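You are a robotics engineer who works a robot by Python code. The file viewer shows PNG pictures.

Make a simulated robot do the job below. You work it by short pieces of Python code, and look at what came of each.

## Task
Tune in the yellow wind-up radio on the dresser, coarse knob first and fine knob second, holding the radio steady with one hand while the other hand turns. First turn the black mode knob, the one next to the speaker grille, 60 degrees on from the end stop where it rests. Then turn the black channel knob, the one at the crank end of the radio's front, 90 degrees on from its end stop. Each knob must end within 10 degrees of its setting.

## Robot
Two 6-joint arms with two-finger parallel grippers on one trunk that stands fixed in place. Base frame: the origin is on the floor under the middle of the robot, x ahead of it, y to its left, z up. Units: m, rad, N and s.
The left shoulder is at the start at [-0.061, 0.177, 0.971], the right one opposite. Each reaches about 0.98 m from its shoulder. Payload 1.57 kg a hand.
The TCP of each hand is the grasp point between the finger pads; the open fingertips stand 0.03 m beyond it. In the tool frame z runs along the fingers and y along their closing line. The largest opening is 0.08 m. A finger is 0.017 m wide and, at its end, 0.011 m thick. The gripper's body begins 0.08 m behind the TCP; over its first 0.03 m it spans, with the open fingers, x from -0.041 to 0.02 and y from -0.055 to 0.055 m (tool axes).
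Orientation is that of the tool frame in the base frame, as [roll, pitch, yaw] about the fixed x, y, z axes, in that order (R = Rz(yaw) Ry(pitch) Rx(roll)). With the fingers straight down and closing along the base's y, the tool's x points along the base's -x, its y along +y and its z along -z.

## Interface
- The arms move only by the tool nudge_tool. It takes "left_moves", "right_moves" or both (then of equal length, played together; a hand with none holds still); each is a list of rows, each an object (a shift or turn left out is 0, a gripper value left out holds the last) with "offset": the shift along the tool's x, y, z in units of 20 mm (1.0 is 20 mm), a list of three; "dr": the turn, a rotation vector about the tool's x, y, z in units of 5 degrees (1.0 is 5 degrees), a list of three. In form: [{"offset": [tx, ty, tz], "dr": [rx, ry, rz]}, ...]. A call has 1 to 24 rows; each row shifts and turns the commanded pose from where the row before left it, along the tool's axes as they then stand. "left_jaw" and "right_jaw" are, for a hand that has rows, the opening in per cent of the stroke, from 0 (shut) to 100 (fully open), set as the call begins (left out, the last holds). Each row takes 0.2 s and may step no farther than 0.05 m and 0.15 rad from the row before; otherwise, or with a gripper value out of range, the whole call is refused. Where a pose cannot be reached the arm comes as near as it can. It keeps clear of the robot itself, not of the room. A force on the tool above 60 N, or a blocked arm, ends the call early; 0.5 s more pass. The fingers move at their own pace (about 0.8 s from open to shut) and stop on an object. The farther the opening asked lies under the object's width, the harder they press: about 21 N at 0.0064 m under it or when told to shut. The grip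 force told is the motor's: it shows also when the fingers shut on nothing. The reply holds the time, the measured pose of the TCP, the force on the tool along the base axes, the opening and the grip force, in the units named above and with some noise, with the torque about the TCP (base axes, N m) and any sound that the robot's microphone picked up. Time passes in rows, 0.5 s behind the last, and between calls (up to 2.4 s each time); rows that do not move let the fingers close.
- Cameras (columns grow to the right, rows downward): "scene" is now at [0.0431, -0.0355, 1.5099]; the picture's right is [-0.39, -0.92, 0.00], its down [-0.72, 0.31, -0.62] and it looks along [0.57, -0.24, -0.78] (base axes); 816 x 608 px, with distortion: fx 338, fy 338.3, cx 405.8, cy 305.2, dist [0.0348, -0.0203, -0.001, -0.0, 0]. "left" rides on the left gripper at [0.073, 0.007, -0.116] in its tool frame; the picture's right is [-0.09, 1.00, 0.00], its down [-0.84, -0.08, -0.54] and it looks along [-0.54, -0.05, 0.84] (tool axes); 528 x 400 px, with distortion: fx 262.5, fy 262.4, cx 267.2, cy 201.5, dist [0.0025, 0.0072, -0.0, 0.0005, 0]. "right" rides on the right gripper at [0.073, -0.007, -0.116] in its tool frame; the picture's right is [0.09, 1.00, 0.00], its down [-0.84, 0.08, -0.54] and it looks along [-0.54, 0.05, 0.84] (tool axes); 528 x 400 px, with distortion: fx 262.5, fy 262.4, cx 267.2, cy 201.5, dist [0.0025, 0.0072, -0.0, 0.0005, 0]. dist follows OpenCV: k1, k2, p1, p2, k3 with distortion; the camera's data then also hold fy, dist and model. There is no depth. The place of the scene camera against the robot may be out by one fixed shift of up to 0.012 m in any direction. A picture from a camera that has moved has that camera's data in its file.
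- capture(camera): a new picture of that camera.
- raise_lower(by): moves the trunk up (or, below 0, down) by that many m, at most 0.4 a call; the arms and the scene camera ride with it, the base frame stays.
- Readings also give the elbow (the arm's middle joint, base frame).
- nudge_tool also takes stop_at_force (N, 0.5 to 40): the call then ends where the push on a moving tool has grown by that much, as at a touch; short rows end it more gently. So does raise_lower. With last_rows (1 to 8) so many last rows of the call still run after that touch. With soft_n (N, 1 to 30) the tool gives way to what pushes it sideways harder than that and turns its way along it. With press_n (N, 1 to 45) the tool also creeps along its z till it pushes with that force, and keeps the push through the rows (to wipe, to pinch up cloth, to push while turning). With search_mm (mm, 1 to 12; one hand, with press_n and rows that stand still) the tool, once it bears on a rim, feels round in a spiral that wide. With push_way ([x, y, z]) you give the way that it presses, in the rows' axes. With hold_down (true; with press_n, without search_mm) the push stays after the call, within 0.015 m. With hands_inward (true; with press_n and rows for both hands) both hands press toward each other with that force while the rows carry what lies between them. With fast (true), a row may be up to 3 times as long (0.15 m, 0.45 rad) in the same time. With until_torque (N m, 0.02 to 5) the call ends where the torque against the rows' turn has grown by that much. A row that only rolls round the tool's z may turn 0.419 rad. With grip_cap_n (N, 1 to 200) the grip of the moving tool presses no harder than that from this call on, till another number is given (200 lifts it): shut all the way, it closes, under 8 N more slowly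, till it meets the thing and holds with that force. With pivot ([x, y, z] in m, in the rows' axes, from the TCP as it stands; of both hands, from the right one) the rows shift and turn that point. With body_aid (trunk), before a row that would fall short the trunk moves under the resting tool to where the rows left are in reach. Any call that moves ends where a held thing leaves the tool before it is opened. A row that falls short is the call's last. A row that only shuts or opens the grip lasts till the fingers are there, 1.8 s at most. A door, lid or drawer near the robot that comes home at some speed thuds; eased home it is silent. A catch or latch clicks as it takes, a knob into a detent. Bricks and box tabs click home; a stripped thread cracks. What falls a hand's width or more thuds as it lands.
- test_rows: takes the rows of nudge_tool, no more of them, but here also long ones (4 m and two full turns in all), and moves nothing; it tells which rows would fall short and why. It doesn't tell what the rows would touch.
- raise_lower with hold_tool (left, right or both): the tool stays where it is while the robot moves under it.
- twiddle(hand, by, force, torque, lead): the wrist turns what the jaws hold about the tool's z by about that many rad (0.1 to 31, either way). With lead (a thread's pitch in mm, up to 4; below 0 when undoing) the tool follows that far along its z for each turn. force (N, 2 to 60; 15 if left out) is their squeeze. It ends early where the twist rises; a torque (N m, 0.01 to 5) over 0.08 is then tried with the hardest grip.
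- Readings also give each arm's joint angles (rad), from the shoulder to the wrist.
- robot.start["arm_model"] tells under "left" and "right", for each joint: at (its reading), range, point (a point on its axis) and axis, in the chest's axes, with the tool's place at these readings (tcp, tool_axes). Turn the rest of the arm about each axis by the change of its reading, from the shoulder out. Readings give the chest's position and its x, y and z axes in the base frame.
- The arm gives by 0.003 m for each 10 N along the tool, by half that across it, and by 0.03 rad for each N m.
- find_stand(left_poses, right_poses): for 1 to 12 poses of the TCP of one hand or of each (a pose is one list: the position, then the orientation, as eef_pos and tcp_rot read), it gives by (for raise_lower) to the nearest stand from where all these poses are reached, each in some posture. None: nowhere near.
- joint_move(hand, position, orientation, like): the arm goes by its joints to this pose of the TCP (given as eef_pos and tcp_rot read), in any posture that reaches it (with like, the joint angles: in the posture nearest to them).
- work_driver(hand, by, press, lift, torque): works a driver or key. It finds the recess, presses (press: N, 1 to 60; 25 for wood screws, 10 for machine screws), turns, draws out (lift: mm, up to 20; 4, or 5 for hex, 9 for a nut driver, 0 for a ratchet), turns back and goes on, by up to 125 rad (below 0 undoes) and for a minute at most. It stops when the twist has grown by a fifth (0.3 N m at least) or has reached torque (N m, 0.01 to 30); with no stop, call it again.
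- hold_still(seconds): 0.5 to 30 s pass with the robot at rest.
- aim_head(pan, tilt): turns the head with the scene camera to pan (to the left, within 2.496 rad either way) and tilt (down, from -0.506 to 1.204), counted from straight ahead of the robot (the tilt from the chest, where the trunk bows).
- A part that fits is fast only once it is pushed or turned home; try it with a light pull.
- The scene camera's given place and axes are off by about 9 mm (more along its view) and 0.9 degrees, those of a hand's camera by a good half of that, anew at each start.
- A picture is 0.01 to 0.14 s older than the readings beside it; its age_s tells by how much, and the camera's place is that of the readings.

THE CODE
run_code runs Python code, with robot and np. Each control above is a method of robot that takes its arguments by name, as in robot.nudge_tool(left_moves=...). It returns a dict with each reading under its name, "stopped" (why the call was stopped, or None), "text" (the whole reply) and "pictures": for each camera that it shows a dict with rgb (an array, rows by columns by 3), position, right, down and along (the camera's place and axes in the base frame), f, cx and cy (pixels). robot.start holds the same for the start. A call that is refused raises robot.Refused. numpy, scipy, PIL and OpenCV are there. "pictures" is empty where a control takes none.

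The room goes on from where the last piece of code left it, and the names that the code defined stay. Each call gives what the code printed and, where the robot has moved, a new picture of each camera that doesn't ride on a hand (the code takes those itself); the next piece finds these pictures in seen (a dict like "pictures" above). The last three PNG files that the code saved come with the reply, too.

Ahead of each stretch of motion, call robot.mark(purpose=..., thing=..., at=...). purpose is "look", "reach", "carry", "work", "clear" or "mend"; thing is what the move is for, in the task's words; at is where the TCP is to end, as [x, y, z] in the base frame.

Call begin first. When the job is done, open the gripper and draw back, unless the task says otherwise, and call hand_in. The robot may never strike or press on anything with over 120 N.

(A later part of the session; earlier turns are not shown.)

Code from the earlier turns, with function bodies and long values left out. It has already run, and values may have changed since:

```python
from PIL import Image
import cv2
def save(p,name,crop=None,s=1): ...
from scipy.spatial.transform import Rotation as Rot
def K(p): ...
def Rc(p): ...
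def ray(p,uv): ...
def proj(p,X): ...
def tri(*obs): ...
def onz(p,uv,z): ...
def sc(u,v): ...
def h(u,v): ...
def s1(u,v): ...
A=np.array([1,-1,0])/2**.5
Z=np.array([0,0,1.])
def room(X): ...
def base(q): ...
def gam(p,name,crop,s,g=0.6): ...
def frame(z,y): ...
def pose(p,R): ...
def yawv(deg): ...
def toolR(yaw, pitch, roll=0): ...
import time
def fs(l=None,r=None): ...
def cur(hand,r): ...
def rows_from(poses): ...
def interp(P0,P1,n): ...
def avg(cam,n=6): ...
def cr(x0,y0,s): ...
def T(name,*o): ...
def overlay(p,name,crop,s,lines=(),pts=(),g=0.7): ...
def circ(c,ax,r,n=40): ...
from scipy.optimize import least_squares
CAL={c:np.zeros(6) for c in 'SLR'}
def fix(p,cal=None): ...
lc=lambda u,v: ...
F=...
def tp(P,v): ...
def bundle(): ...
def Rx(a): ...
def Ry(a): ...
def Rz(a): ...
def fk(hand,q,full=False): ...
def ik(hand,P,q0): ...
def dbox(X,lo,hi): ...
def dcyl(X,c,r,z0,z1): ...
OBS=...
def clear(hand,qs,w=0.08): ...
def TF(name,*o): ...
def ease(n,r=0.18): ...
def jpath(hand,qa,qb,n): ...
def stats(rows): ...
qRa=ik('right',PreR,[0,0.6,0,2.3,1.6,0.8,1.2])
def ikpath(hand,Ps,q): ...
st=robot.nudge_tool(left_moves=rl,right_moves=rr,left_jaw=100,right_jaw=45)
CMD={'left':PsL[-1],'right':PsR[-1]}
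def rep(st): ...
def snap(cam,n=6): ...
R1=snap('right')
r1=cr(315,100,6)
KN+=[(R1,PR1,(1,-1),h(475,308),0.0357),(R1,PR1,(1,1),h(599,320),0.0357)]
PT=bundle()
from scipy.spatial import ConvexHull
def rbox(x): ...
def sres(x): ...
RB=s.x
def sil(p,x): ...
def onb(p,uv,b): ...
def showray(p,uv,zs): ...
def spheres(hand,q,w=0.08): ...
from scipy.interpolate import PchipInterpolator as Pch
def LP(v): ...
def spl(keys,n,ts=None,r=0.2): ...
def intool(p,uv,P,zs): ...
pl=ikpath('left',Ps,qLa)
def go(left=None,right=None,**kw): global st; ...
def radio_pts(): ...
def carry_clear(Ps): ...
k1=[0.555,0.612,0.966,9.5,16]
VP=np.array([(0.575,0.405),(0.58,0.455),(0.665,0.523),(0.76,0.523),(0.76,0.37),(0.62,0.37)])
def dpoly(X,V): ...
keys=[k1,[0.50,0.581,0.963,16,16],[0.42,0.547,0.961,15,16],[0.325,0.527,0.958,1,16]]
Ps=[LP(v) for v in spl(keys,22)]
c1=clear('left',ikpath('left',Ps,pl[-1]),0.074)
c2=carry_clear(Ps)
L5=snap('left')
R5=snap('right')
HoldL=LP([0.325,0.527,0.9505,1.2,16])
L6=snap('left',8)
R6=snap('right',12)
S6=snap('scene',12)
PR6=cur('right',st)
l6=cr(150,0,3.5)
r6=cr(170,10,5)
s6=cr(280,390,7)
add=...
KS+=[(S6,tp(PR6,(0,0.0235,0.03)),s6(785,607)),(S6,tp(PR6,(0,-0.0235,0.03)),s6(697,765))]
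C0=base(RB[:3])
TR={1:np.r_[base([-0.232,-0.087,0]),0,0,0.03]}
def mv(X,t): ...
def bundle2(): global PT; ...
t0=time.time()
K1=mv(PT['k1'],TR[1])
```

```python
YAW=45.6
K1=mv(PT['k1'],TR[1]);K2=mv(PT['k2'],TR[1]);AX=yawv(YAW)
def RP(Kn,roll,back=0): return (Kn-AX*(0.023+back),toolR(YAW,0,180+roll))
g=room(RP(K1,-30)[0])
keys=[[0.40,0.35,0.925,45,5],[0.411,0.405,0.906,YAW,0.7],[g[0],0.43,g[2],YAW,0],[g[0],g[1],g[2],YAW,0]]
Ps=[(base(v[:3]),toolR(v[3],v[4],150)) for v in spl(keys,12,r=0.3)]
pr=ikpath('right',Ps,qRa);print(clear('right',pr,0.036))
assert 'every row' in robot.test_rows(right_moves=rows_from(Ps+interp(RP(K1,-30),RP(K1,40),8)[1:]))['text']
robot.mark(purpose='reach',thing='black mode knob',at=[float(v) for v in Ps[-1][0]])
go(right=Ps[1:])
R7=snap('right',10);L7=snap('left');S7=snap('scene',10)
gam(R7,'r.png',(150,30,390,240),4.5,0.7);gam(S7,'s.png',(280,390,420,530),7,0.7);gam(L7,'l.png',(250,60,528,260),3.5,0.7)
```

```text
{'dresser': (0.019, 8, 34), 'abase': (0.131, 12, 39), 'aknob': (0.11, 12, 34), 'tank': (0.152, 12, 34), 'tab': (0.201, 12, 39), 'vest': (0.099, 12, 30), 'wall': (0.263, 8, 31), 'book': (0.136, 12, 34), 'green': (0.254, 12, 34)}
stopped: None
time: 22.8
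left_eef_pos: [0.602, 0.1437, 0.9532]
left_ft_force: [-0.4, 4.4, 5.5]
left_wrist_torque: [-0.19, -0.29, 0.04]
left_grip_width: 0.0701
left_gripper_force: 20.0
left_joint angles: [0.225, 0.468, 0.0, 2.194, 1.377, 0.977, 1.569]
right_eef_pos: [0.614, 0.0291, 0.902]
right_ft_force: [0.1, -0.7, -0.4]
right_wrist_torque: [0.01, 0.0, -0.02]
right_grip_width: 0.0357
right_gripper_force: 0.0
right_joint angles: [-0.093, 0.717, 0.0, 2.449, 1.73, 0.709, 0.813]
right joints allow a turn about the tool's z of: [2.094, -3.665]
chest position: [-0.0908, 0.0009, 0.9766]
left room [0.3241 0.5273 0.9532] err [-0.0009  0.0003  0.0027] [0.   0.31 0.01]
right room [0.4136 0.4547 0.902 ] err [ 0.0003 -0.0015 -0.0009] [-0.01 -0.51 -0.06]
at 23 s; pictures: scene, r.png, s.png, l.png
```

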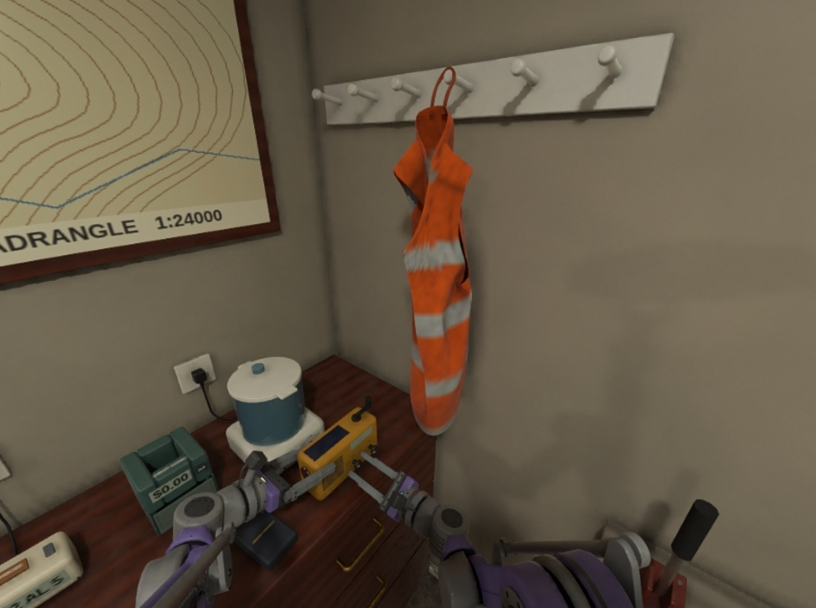

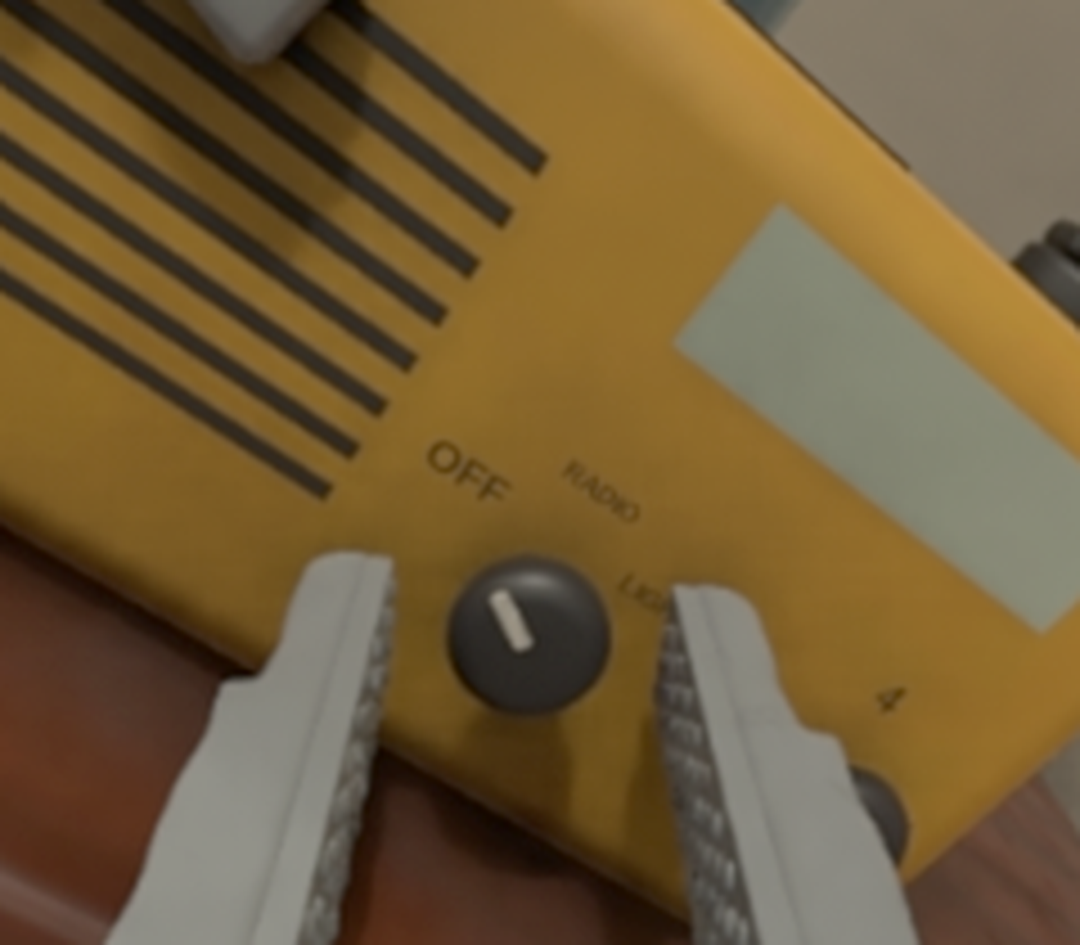

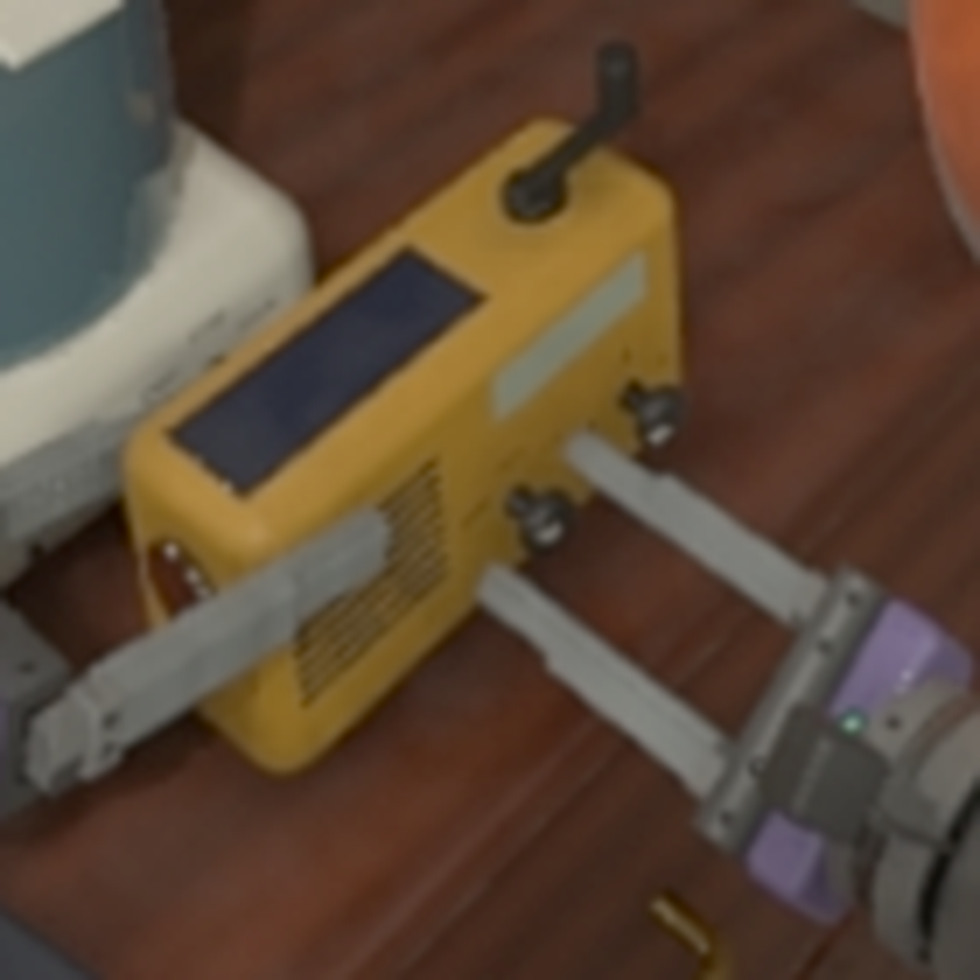

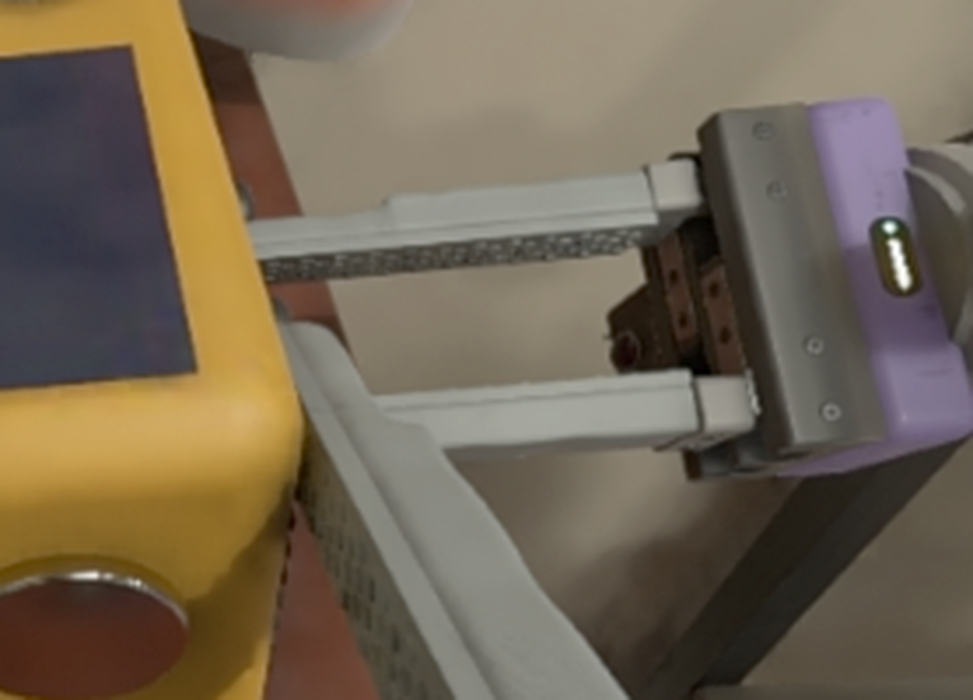

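```python
from scipy import ndimage as ndi
def rect(p,C,half=0.016,n=320,t=None):
    Rr=Rot.from_rotvec((TR[1] if t is None else t)[3:]).as_matrix();ea,ez=Rr@A,Rr@Z
    u=np.linspace(-half,half,n);U,V=np.meshgrid(u,-u)
    uv=proj(fix(p),C+U.reshape(-1,1)*ea+V.reshape(-1,1)*ez).reshape(n,n,2).astype(np.float32)
    return cv2.remap(p['rgb'],uv[...,0],uv[...,1],cv2.INTER_CUBIC)
def marker(p,Kn,t=None):
    im=rect(p,Kn-AX*0.0052,t=t);n=im.shape[0];g=im[...,2].astype(float)
    yy,xx=np.mgrid[:n,:n];rr=np.hypot(xx-n/2,yy-n/2)
    ins=rr<85;th=(g[ins].max()+np.median(g[ins]))/2
    lab,k=ndi.label((g>th)&(rr<100));j=lab[ins][g[ins].argmax()];m=lab==j
    P=np.c_[xx[m],-yy[m]].astype(float);c=P.mean(0);w,v=np.linalg.eigh(np.cov(P.T));d=v[:,1]
    if d@(c-[n/2,-n/2])<0: d=-d
    return round(float(np.degrees(np.arctan2(d[0],d[1]))),1),im
a0,im0=marker(R7,K1);print('start angle',a0,marker(R6,K1)[0])
K1c=K1+base([0,0.001,0.0007])
robot.mark(purpose='work',thing='black mode knob',at=[float(v) for v in RP(K1c,30)[0]])
go(right=[RP(K1c,-30)]*3,right_jaw=0)
assert 0.016<st['right_grip_width']<0.024 and np.linalg.norm(st['right_ft_force'])<12
go(right=[RP(K1c,-30+60*s) for s in ease(10)[1:]],until_torque=0.25)
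R8=snap('right',10);a1,im1=marker(R8,K1);print('angle',a1)
gam(R8,'r.png',(150,30,390,240),4.5,0.7);Image.fromarray(np.hstack([im0,im1])).save('m.png')
```

```text
start angle -58.8 -60.7
stopped: None
time: 23.5
left_eef_pos: [0.6021, 0.1436, 0.9532]
left_ft_force: [-1.5, 5.2, 6.7]
left_mean force: [-1.13, 4.25, 6.12]
left_wrist_torque: [-0.17, -0.36, 0.04]
left_grip_width: 0.0701
left_gripper_force: 19.7
left_joint angles: [0.225, 0.468, 0.0, 2.194, 1.377, 0.976, 1.571]
right_eef_pos: [0.6145, 0.0292, 0.902]
right_ft_force: [-1.9, 0.4, 0.0]
right_mean force: [-1.33, 0.04, 0.3]
right_wrist_torque: [-0.04, 0.05, 0.12]
right_grip_width: 0.0212
right_gripper_force: 21.5
right_joint angles: [-0.091, 0.723, 0.0, 2.447, 1.733, 0.719, 0.813]
right joints allow a turn about the tool's z of: [2.094, -3.665]
chest position: [-0.0908, 0.0009, 0.9765]
left room [0.3242 0.5273 0.9532] err [-0.0008  0.0003  0.0027] [0.   0.31 0.01]
right room [0.4139 0.4552 0.902 ] err [ 0.0006 -0.002  -0.0016] [ 0.23 -0.1   0.1 ]
stopped: None
time: 25.8
left_eef_pos: [0.602, 0.1432, 0.9532]
left_ft_force: [-1.5, 3.8, 5.9]
left_wrist_torque: [0.06, -0.06, 0.07]
left_grip_width: 0.0701
left_gripper_force: 19.0
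left_joint angles: [0.223, 0.464, 0.0, 2.192, 1.372, 0.972, 1.574]
right_eef_pos: [0.6152, 0.0309, 0.9016]
right_ft_force: [-1.8, -1.1, 0.2]
right_wrist_torque: [-0.04, -0.02, 0.03]
right_grip_width: 0.0211
right_gripper_force: 21.2
right_joint angles: [-0.093, 0.723, 0.0, 2.449, 1.735, 0.719, 1.859]
right joints allow a turn about the tool's z of: [1.047, -4.712]
chest position: [-0.0908, 0.0008, 0.9766]
heard: click
left room [0.3244 0.5269 0.9532] err [-0.0006 -0.0001  0.0027] [ 0.05  0.14 -0.02]
right room [0.4132 0.4569 0.9016] err [-0.0001 -0.0003 -0.002 ] [ 0.06 -0.14  0.01]
angle 0.0
at 26 s; pictures: scene, r.png, m.png
```

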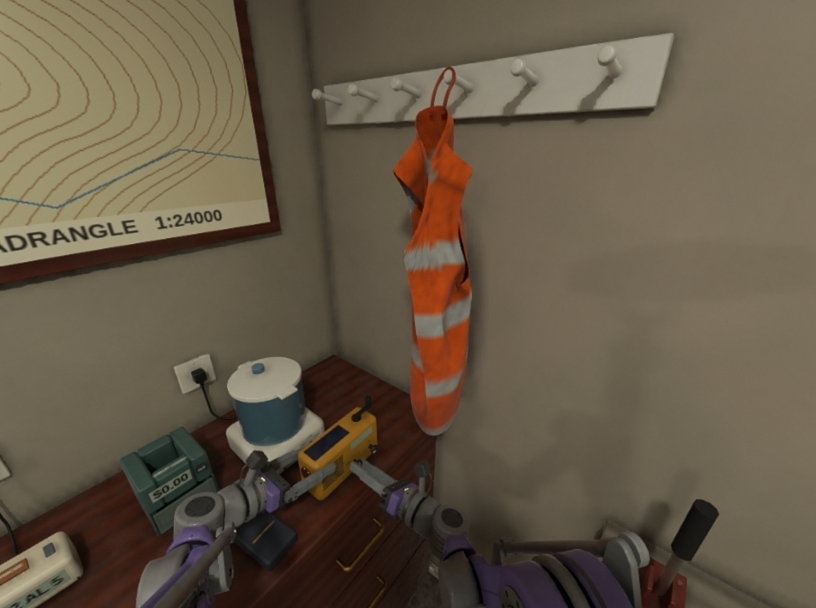

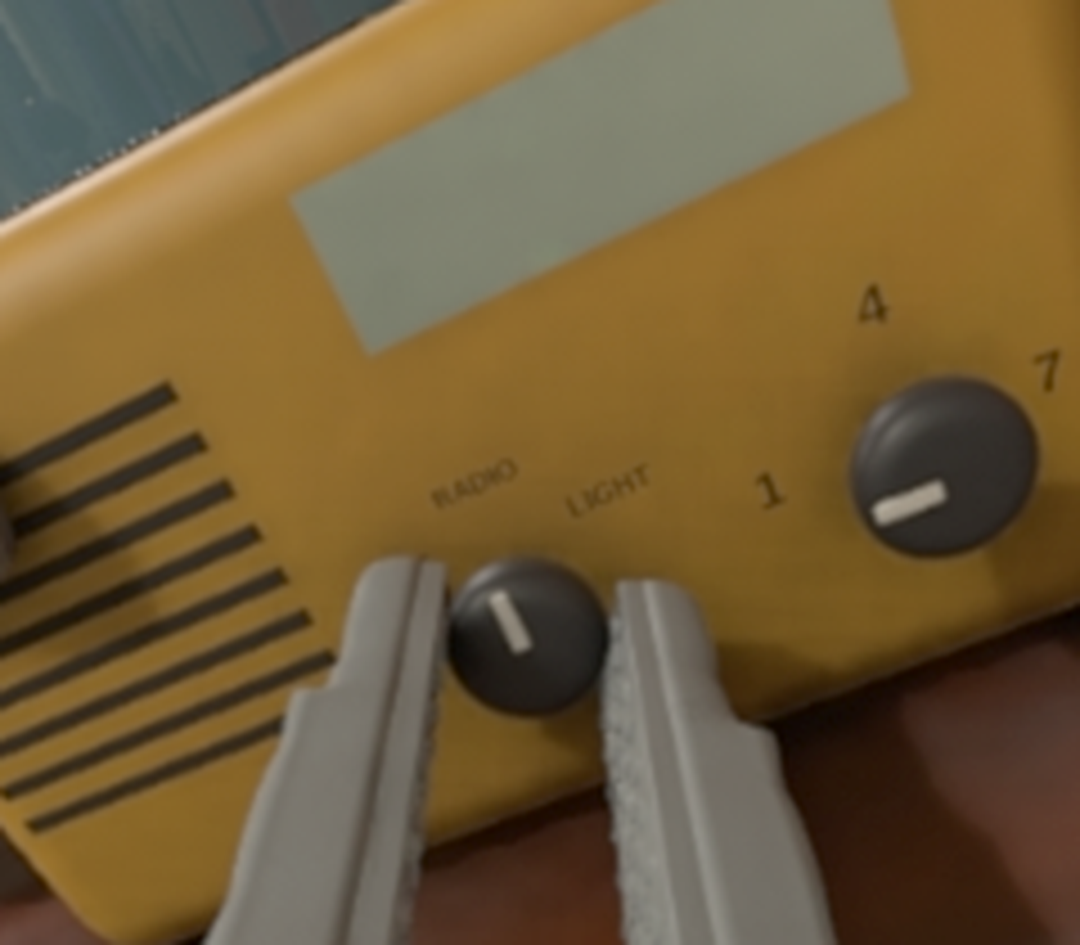

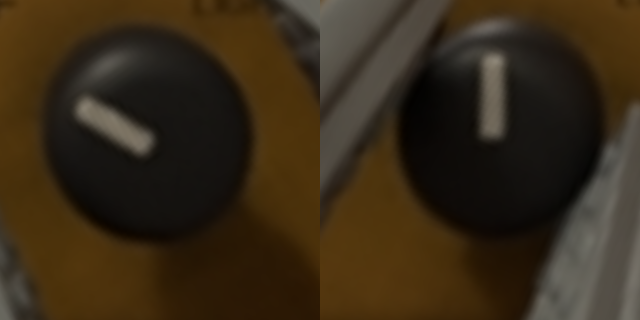

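```python
print('channel start',marker(R8,K2)[0])
K2c=K2+base([0,0.001,0.0007])
u=Pch([0,0.25,0.5,0.75,1],np.array([[0,0,30],[0.03,0.021,22],[0.5,0.029,-8],[0.97,0.021,-38],[1,0,-45]]))(ease(16,0.15))
Ps=[RP(K1c+(K2c-K1c)*s,ro,bk) for s,bk,ro in u]
turn=[RP(K2c,-45+90*s) for s in ease(15)[1:]]
c=clear('right',ikpath('right',Ps+turn,pr[-1]),0.036);print(c);assert min(v[0] for v in c.values())>0.01
assert 'every row' in robot.test_rows(right_moves=rows_from(Ps+turn[2::3]))['text']
robot.mark(purpose='clear',thing='black mode knob',at=[float(v) for v in Ps[0][0]])
go(right=[Ps[0]],right_jaw=45)
assert st['right_grip_width']>0.032
robot.mark(purpose='reach',thing='black channel knob',at=[float(v) for v in Ps[-1][0]])
go(right=Ps[1:])
R9=snap('right',10);S9=snap('scene',10);print(marker(R9,K2)[0],marker(R9,K1)[0])
gam(R9,'r.png',(150,30,390,240),4.5,0.7);gam(S9,'s.png',(280,390,420,530),7,0.7)
```

```text
channel start -87.8
{'dresser': (0.015, 14, 34), 'abase': (0.13, 0, 39), 'aknob': (0.109, 0, 34), 'tank': (0.151, 0, 34), 'tab': (0.192, 0, 34), 'vest': (0.049, 18, 30), 'wall': (0.197, 31, 21), 'book': (0.137, 0, 22), 'green': (0.253, 0, 34)}
stopped: None
time: 26.3
left_eef_pos: [0.602, 0.1432, 0.9532]
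left_ft_force: [-1.0, 3.4, 6.1]
left_mean force: [-1.71, 3.17, 5.73]
left_wrist_torque: [-0.05, -0.2, 0.08]
left_grip_width: 0.0701
left_gripper_force: 20.0
left_joint angles: [0.223, 0.464, 0.0, 2.192, 1.372, 0.972, 1.574]
right_eef_pos: [0.615, 0.0303, 0.9025]
right_ft_force: [-0.7, 0.6, -0.2]
right_mean force: [-1.37, 0.01, -1.11]
right_wrist_torque: [-0.02, 0.02, -0.02]
right_grip_width: 0.0363
right_gripper_force: 0.1
right_joint angles: [-0.093, 0.723, 0.0, 2.447, 1.735, 0.717, 1.861]
right joints allow a turn about the tool's z of: [1.047, -4.712]
chest position: [-0.0908, 0.0008, 0.9766]
left room [0.3244 0.5269 0.9532] err [-0.0006 -0.0001  0.0027] [ 0.05  0.14 -0.02]
right room [0.4134 0.4563 0.9025] err [ 0.0001 -0.0009 -0.0011] [ 0.06 -0.14  0.01]
Traceback (most recent call last):
  File "code31", line 13, in <module>
    go(right=Ps[1:])
    ~~^^^^^^^^^^^^^^
  File "code23", line 7, in go
    st=robot.nudge_tool(**a,**kw)
Refused: row 7 steps farther than a row can; nothing moved
at 26 s; pictures: scene
```

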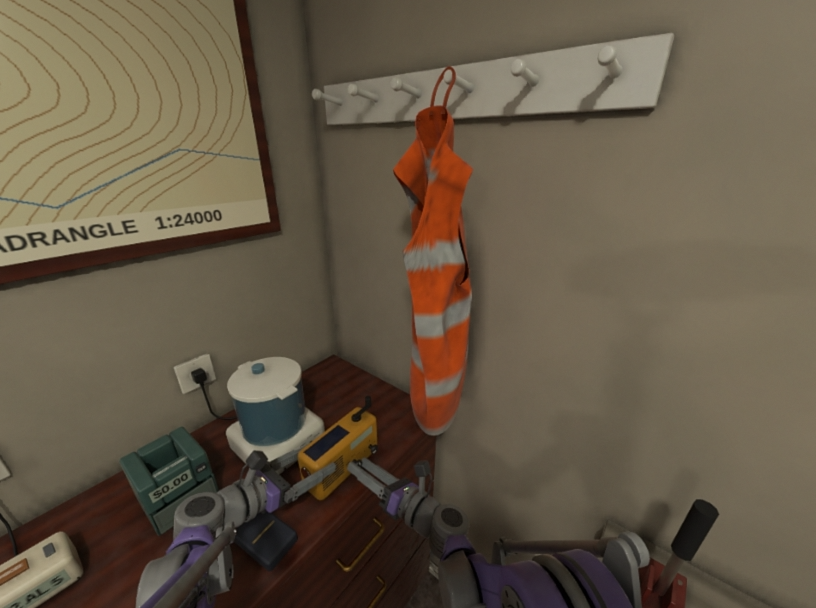

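```python
u=Pch([0,0.25,0.5,0.75,1],np.array([[0,0,30],[0.03,0.021,14],[0.5,0.029,-7.5],[0.97,0.021,-29],[1,0,-45]]))(ease(15,0.15))
Ps=[RP(K1c+(K2c-K1c)*s,ro,bk) for s,bk,ro in u];print(stats(rows_from(Ps)))
robot.mark(purpose='reach',thing='black channel knob',at=[float(v) for v in Ps[-1][0]])
go(right=Ps[1:])
R9=snap('right',10);S9=snap('scene',10);print(marker(R9,K2)[0],marker(R9,K1)[0])
gam(R9,'r.png',(150,30,390,240),4.5,0.7);gam(S9,'s.png',(280,390,420,530),7,0.7)
```

```text
(np.float64(0.010307439023149255), np.float64(0.12276777482937144))
stopped: None
time: 29.9
left_eef_pos: [0.602, 0.1432, 0.9532]
left_ft_force: [-2.0, 3.2, 5.5]
left_wrist_torque: [-0.12, -0.29, 0.06]
left_grip_width: 0.0701
left_gripper_force: 19.6
left_joint angles: [0.223, 0.464, 0.0, 2.192, 1.372, 0.972, 1.574]
right_eef_pos: [0.6544, -0.0079, 0.9019]
right_ft_force: [-0.7, -0.1, 0.9]
right_wrist_torque: [0.0, -0.03, -0.01]
right_grip_width: 0.0363
right_gripper_force: 0.2
right_joint angles: [-0.019, 0.78, 0.0, 2.354, 1.723, 0.792, 0.569]
right joints allow a turn about the tool's z of: [2.443, -3.491]
chest position: [-0.0908, 0.0008, 0.9766]
left room [0.3244 0.5269 0.9532] err [-0.0006 -0.0001  0.0027] [ 0.05  0.14 -0.02]
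right room [0.4683 0.4571 0.9019] err [ 0.0009 -0.0005 -0.002 ] [0.18 0.05 0.21]
-88.4 0.2
at 30 s; pictures: scene, r.png, s.png
```

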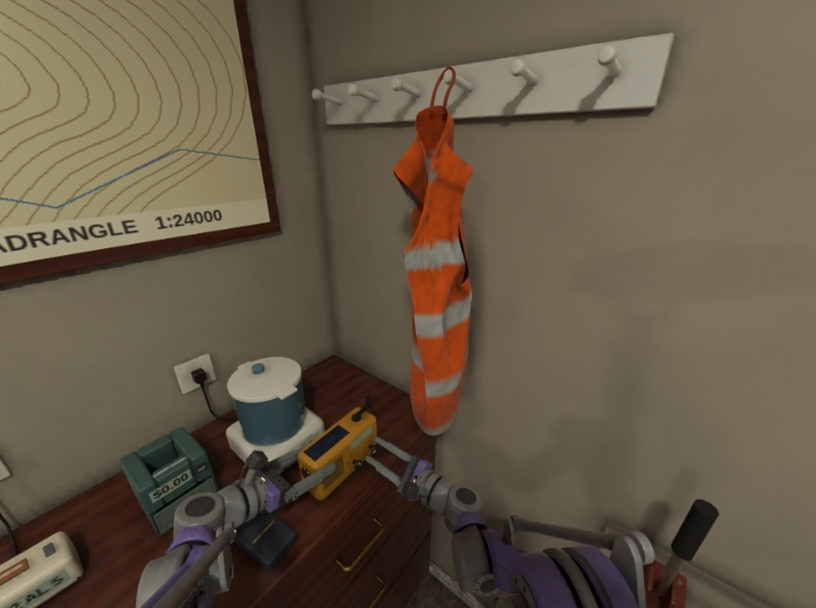

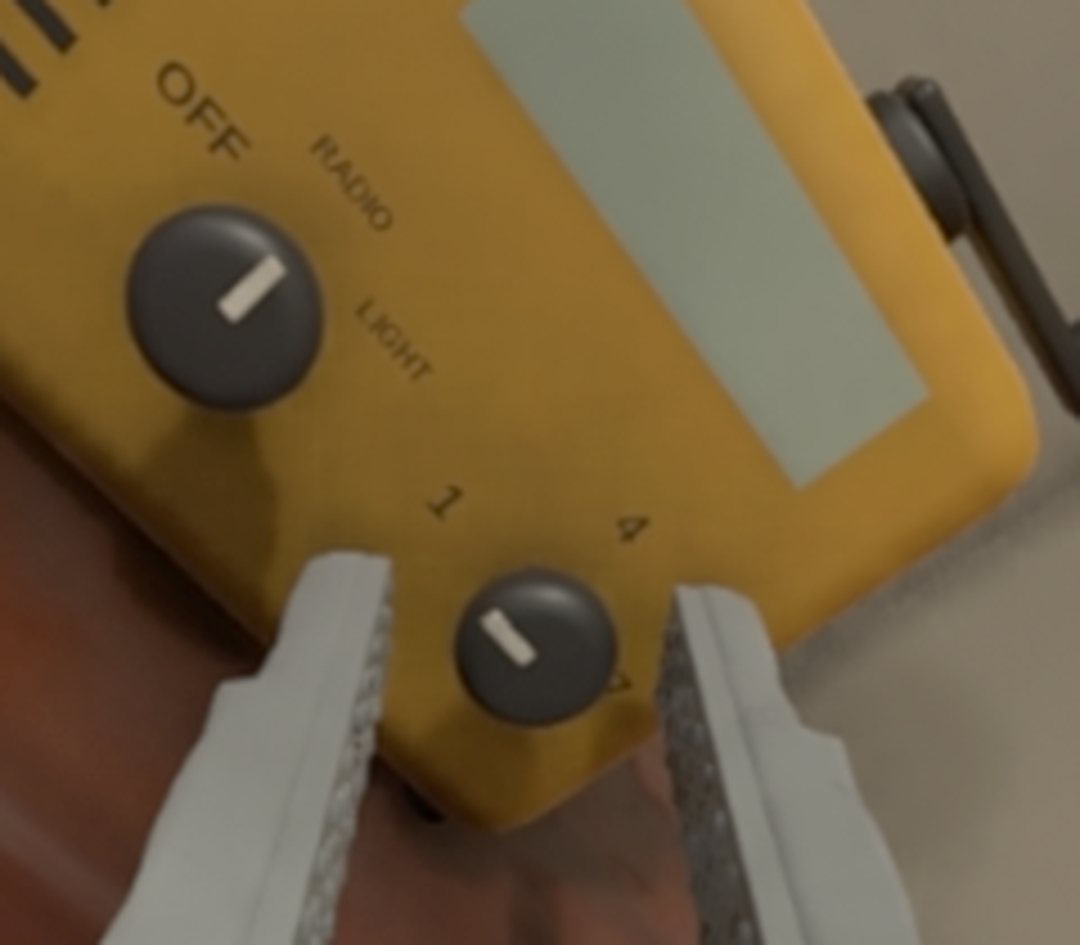

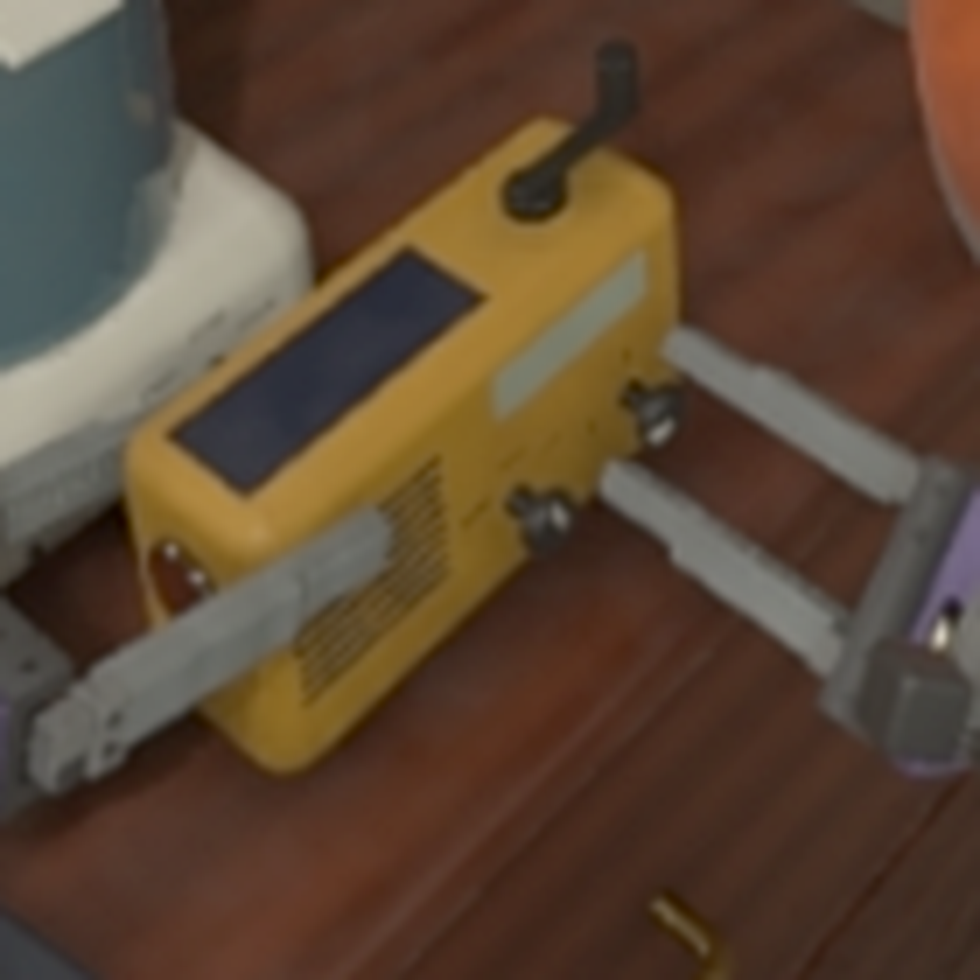

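```python
K2c=K2c+base([0.001,0,0.0002])
robot.mark(purpose='work',thing='black channel knob',at=[float(v) for v in RP(K2c,45)[0]])
go(right=[RP(K2c,-45)]*3,right_jaw=0)
assert 0.016<st['right_grip_width']<0.024 and np.linalg.norm(st['right_ft_force'])<12
go(right=[RP(K2c,-45+90*s) for s in ease(15)[1:]],until_torque=0.25)
R10=snap('right',10);a2,im2=marker(R10,K2);print('angle',a2)
gam(R10,'r.png',(150,30,390,240),4.5,0.7);Image.fromarray(np.hstack([marker(R9,K2)[1],im2])).save('m.png')
```

```text
stopped: None
time: 30.6
left_eef_pos: [0.602, 0.1432, 0.9532]
left_ft_force: [-1.2, 3.6, 6.5]
left_mean force: [-1.32, 3.06, 5.3]
left_wrist_torque: [-0.13, -0.33, 0.14]
left_grip_width: 0.0701
left_gripper_force: 19.6
left_joint angles: [0.223, 0.464, 0.0, 2.192, 1.372, 0.972, 1.574]
right_eef_pos: [0.6541, -0.0087, 0.9036]
right_ft_force: [1.0, -1.1, 2.1]
right_mean force: [1.43, -0.92, 2.2]
right_wrist_torque: [-0.02, -0.02, 0.02]
right_grip_width: 0.0211
right_gripper_force: 20.8
right_joint angles: [-0.019, 0.78, 0.0, 2.353, 1.724, 0.791, 0.567]
right joints allow a turn about the tool's z of: [2.443, -3.491]
chest position: [-0.0908, 0.0008, 0.9766]
left room [0.3244 0.5269 0.9532] err [-0.0006 -0.0001  0.0027] [ 0.05  0.14 -0.02]
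right room [0.4687 0.4564 0.9036] err [ 0.0003 -0.0013 -0.0005] [0.07 0.05 0.21]
stopped: None
time: 33.9
left_eef_pos: [0.602, 0.1432, 0.9532]
left_ft_force: [-0.6, 2.0, 5.9]
left_wrist_torque: [-0.04, -0.17, 0.1]
left_grip_width: 0.0701
left_gripper_force: 19.9
left_joint angles: [0.223, 0.464, 0.0, 2.192, 1.372, 0.972, 1.574]
right_eef_pos: [0.6542, -0.0088, 0.9035]
right_ft_force: [1.5, -0.2, 2.9]
right_wrist_torque: [0.09, -0.06, -0.02]
right_grip_width: 0.0211
right_gripper_force: 21.5
right_joint angles: [-0.019, 0.782, 0.0, 2.354, 1.731, 0.787, 2.129]
right joints allow a turn about the tool's z of: [0.873, -5.061]
chest position: [-0.0908, 0.0008, 0.9766]
heard: click
left room [0.3244 0.5269 0.9532] err [-0.0006 -0.0001  0.0027] [ 0.05  0.03 -0.02]
right room [0.4688 0.4564 0.9035] err [ 0.0004 -0.0013 -0.0006] [0.07 0.21 0.02]
angle 1.8
at 34 s; pictures: scene, r.png, m.png
```

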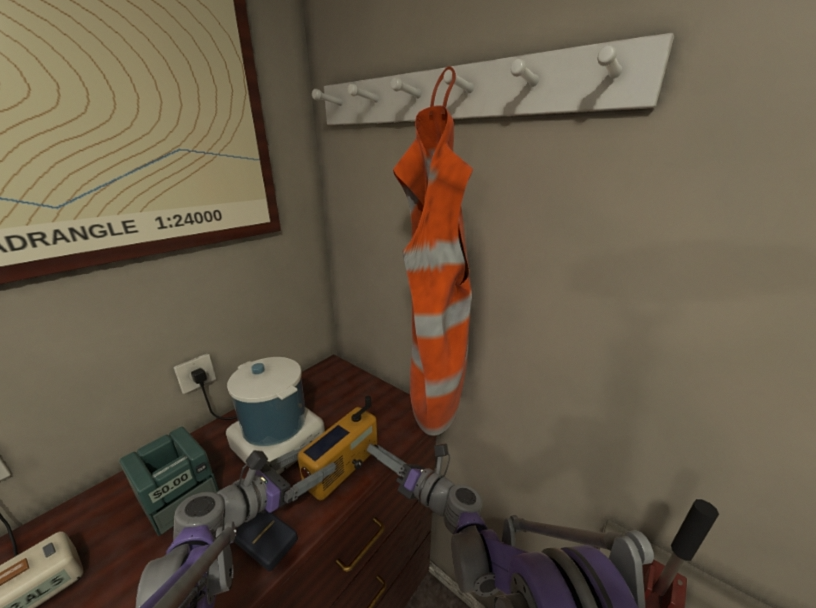

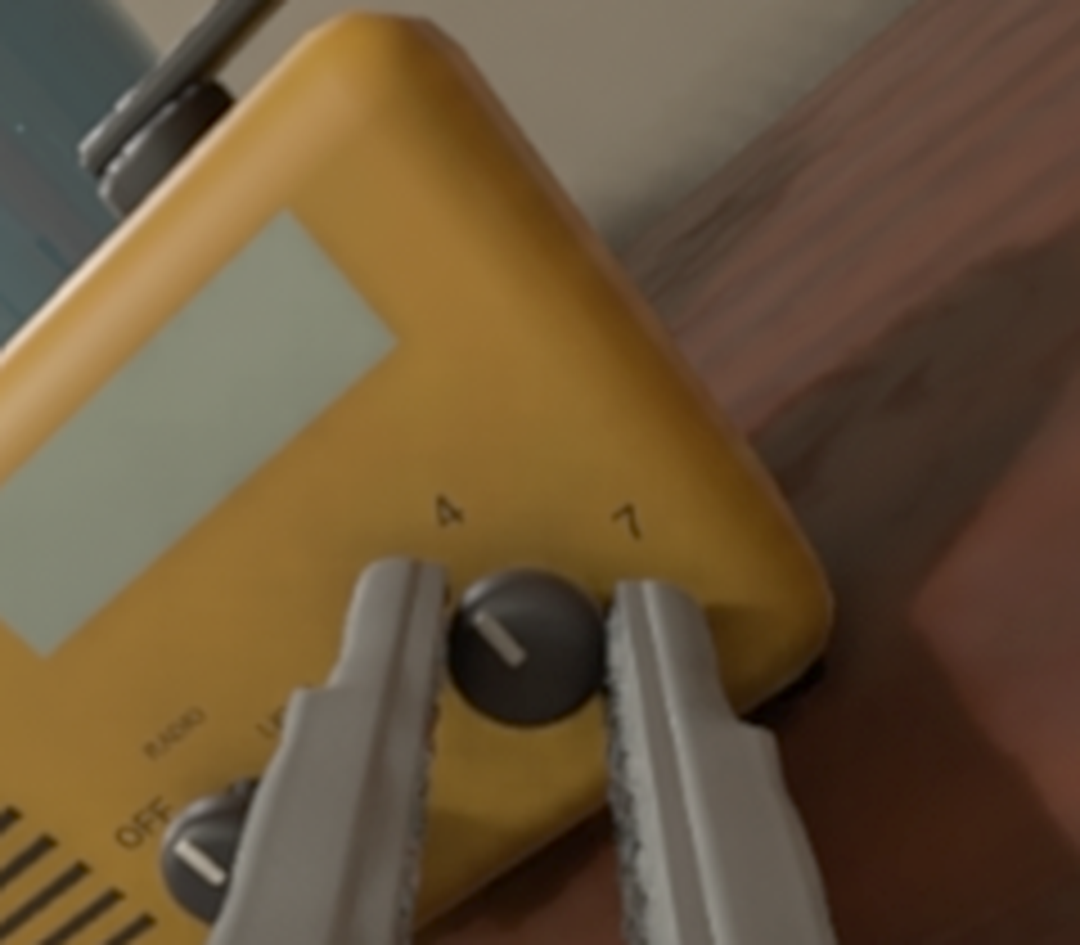

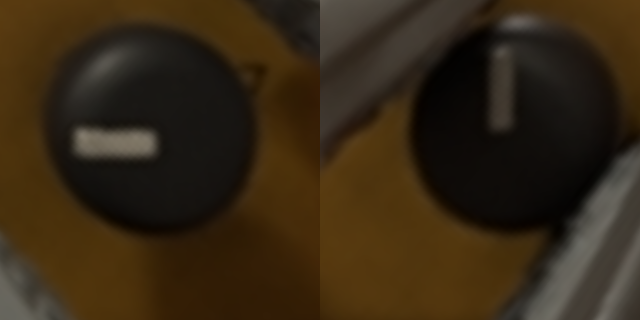

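```python
g=room(CMD['right'][0])
keys=[[g[0],g[1],g[2],YAW,0,45],[g[0],g[1]-0.028,g[2]+0.001,YAW,0,37],[0.435,0.375,0.92,45,3,12],[0.385,0.335,0.935,45,5,-10]]
Ps=[(base(v[:3]),toolR(v[3],v[4],180+v[5])) for v in spl(keys,12,r=0.3)]
c=clear('right',ikpath('right',Ps,st['right_joint angles']),0.04);print(c,stats(rows_from(Ps)))
assert min(v[0] for v in c.values())>0.01 and stats(rows_from(Ps))[1]<0.15
robot.mark(purpose='clear',thing='black channel knob',at=[float(v) for v in Ps[-1][0]])
go(right=[Ps[0]]*4+Ps[1:],right_jaw=50)
R11=snap('right',12);m1=marker(R11,K1);m2=marker(R11,K2);print(m1[0],m2[0])
gam(R11,'r.png',(150,0,430,200),4,0.7);Image.fromarray(np.hstack([m1[1],m2[1]])).save('m.png')
keysB=[[0.325,0.527,0.9505,1.2,16],[0.329,0.5275,0.959,2.5,14.5],[0.42,0.545,0.960,15,14],[0.50,0.579,0.960,15,14],[0.555,0.603,0.958,5.5,14]]
PsB=[LP(v) for v in spl(keysB,32,ts=[0,0.035,0.135,0.22,0.29],r=0.15)]
print(clear('left',ikpath('left',PsB,st['left_joint angles']),0.07));print(carry_clear(PsB))
```

```text
{'dresser': (0.014, 0, 40), 'abase': (0.132, 0, 34), 'aknob': (0.119, 0, 34), 'tank': (0.165, 0, 34), 'tab': (0.199, 0, 34), 'vest': (0.062, 0, 32), 'wall': (0.196, 0, 21), 'book': (0.152, 12, 34), 'green': (0.297, 0, 34)} (np.float64(0.020429283827642985), np.float64(0.13315428613413782))
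stopped: None
time: 37.9
left_eef_pos: [0.6033, 0.1442, 0.9524]
left_ft_force: [-0.3, 3.1, 5.7]
left_wrist_torque: [-0.07, -0.22, 0.12]
left_grip_width: 0.0701
left_gripper_force: 19.6
left_joint angles: [0.223, 0.464, 0.0, 2.192, 1.372, 0.972, 1.574]
right_eef_pos: [0.5083, -0.037, 0.9339]
right_ft_force: [-0.1, 0.4, -0.8]
right_wrist_torque: [-0.01, 0.01, -0.03]
right_grip_width: 0.0401
right_gripper_force: 0.1
right_joint angles: [0.035, 0.428, 0.0, 2.573, 1.609, 0.815, 1.258]
right joints allow a turn about the tool's z of: [1.745, -4.189]
chest position: [-0.0908, 0.0008, 0.9766]
left room [0.3246 0.5286 0.9524] err [-0.0004  0.0016  0.0019] [ 0.05  0.03 -0.02]
right room [0.3856 0.3333 0.9339] err [ 0.0006 -0.0017 -0.0011] [-0.23  0.21 -0.03]
-1.6 -0.5
{'dresser': (0.073, 0, 30), 'abase': (0.006, 27, 22), 'aknob': (0.03, 23, 22), 'tank': (0.022, 32, 19), 'tab': (0.019, 32, 53), 'vest': (0.074, 32, 39), 'wall': (0.154, 32, 39), 'book': (0.045, 0, 30), 'green': (0.08, 0, 23)}
{'dresser': (0.001, 0, 0), 'abase': (0.028, 19, 0), 'aknob': (0.018, 15, 0), 'tank': (0.064, 13, 0), 'tab': (0.092, 13, 0), 'vest': (0.015, 32, 0), 'wall': (0.009, 32, 0), 'book': (0.06, 1, 0), 'green': (0.145, 0, 9)}
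at 38 s; pictures: scene, r.png, m.png
```

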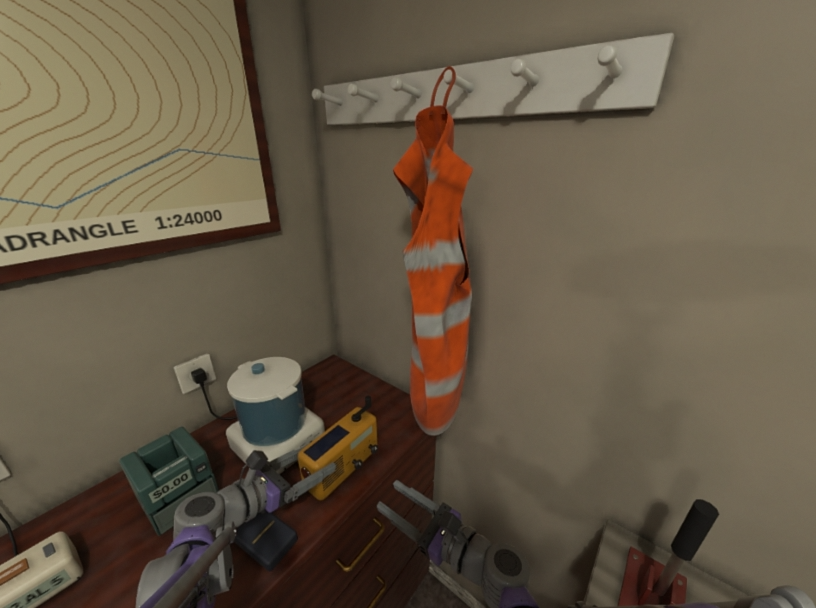

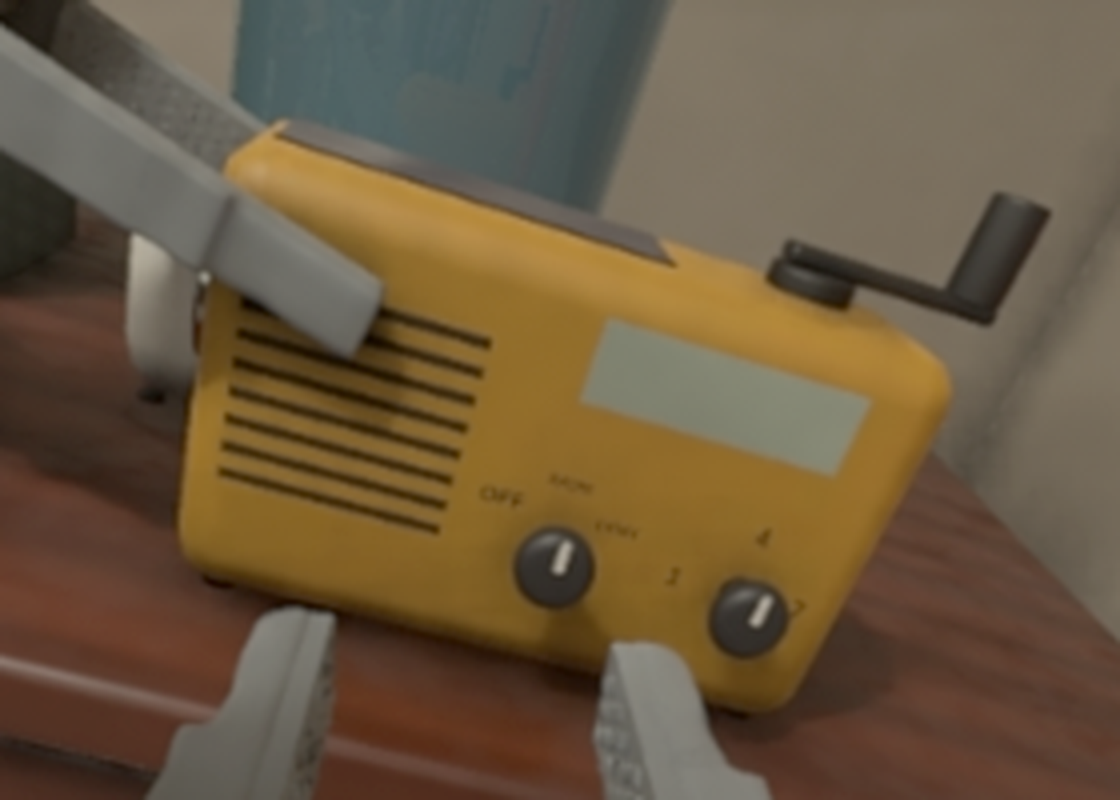

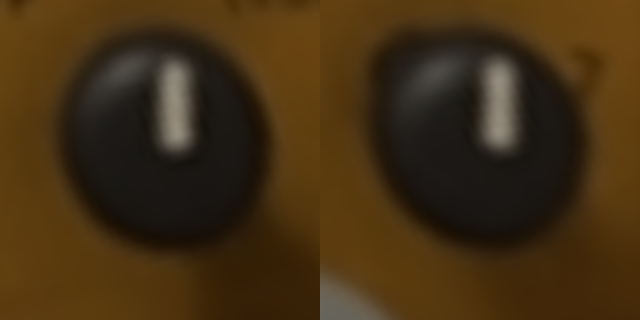

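```python
keysB=[[0.325,0.527,0.9505,1.2,16],[0.329,0.5275,0.960,2.5,14.5],[0.42,0.545,0.962,15,14],[0.497,0.578,0.962,15,14],[0.547,0.603,0.961,6.5,14]]
PsB=[LP(v) for v in spl(keysB,28,ts=[0,0.035,0.135,0.22,0.285],r=0.15)]
c=clear('left',ikpath('left',PsB,st['left_joint angles']),0.07);print(c);assert c['tank'][0]>0.016 and c['tab'][0]>0.012
assert 'every row' in robot.test_rows(left_moves=rows_from(PsB[::2]))['text']
robot.mark(purpose='carry',thing='yellow wind-up radio',at=[float(v) for v in base([0.547,0.603,0.952])])
go(left=PsB[1:15])
ok=st['stopped'] is None and np.linalg.norm(st['left_ft_force'][:2])<7 and st['left_ft_force'][2]<0 and abs(st['left_grip_width']-0.0701)<0.0015
if ok: go(left=PsB[15:])
L12=snap('left');R12=snap('right',10);S12=snap('scene',10)
gam(L12,'l.png',(0,0,528,400),2,0.7);gam(R12,'r.png',(230,0,528,220),3.5,0.7);gam(S12,'s.png',(230,330,430,490),5,0.7)
```

```text
{'dresser': (0.073, 0, 30), 'abase': (0.006, 24, 22), 'aknob': (0.032, 21, 22), 'tank': (0.022, 26, 23), 'tab': (0.019, 28, 53), 'vest': (0.079, 28, 39), 'wall': (0.162, 28, 39), 'book': (0.045, 0, 30), 'green': (0.08, 0, 23)}
stopped: None
time: 41.1
left_eef_pos: [0.6885, 0.0834, 0.9623]
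left_ft_force: [-0.2, 0.3, -5.6]
left_wrist_torque: [0.27, 0.33, 0.06]
left_grip_width: 0.0701
left_gripper_force: 19.7
left_joint angles: [0.024, 0.546, 0.0, 2.101, 1.353, 0.545, 1.681]
right_eef_pos: [0.5089, -0.0361, 0.9327]
right_ft_force: [0.3, 0.0, -0.2]
right_wrist_torque: [-0.01, 0.04, -0.03]
right_grip_width: 0.0401
right_gripper_force: 0.0
right_joint angles: [0.035, 0.428, 0.0, 2.573, 1.609, 0.815, 1.258]
left joints allow a turn about the tool's z of: [4.538, -1.222]
chest position: [-0.0898, 0.0005, 0.9767]
left room [0.4279 0.5458 0.9623] err [ 0.001  -0.0012  0.0003] [-0.   -0.37 -0.01]
right room [0.3854 0.3343 0.9327] err [ 0.0004 -0.0007 -0.0023] [-0.16  0.22  0.15]
stopped: None
time: 44.1
left_eef_pos: [0.8136, 0.0409, 0.9612]
left_ft_force: [1.1, 0.9, -4.7]
left_wrist_torque: [0.3, 0.35, -0.01]
left_grip_width: 0.0701
left_gripper_force: 19.5
left_joint angles: [-0.005, 0.949, 0.0, 1.726, 1.395, 0.658, 1.609]
right_eef_pos: [0.5084, -0.0358, 0.9329]
right_ft_force: [-0.2, 0.5, 0.3]
right_wrist_torque: [-0.02, 0.0, -0.01]
right_grip_width: 0.0401
right_gripper_force: 0.1
right_joint angles: [0.035, 0.428, 0.0, 2.573, 1.609, 0.815, 1.258]
left joints allow a turn about the tool's z of: [4.538, -1.396]
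chest position: [-0.0903, 0.0009, 0.9766]
left room [0.5464 0.6042 0.9612] err [-0.0006  0.0012  0.0002] [-0.12  0.72  0.2 ]
right room [0.3848 0.3342 0.9329] err [-0.0002 -0.0008 -0.0021] [-0.17  0.17 -0.01]
at 44 s; pictures: scene, l.png, r.png, s.png
```

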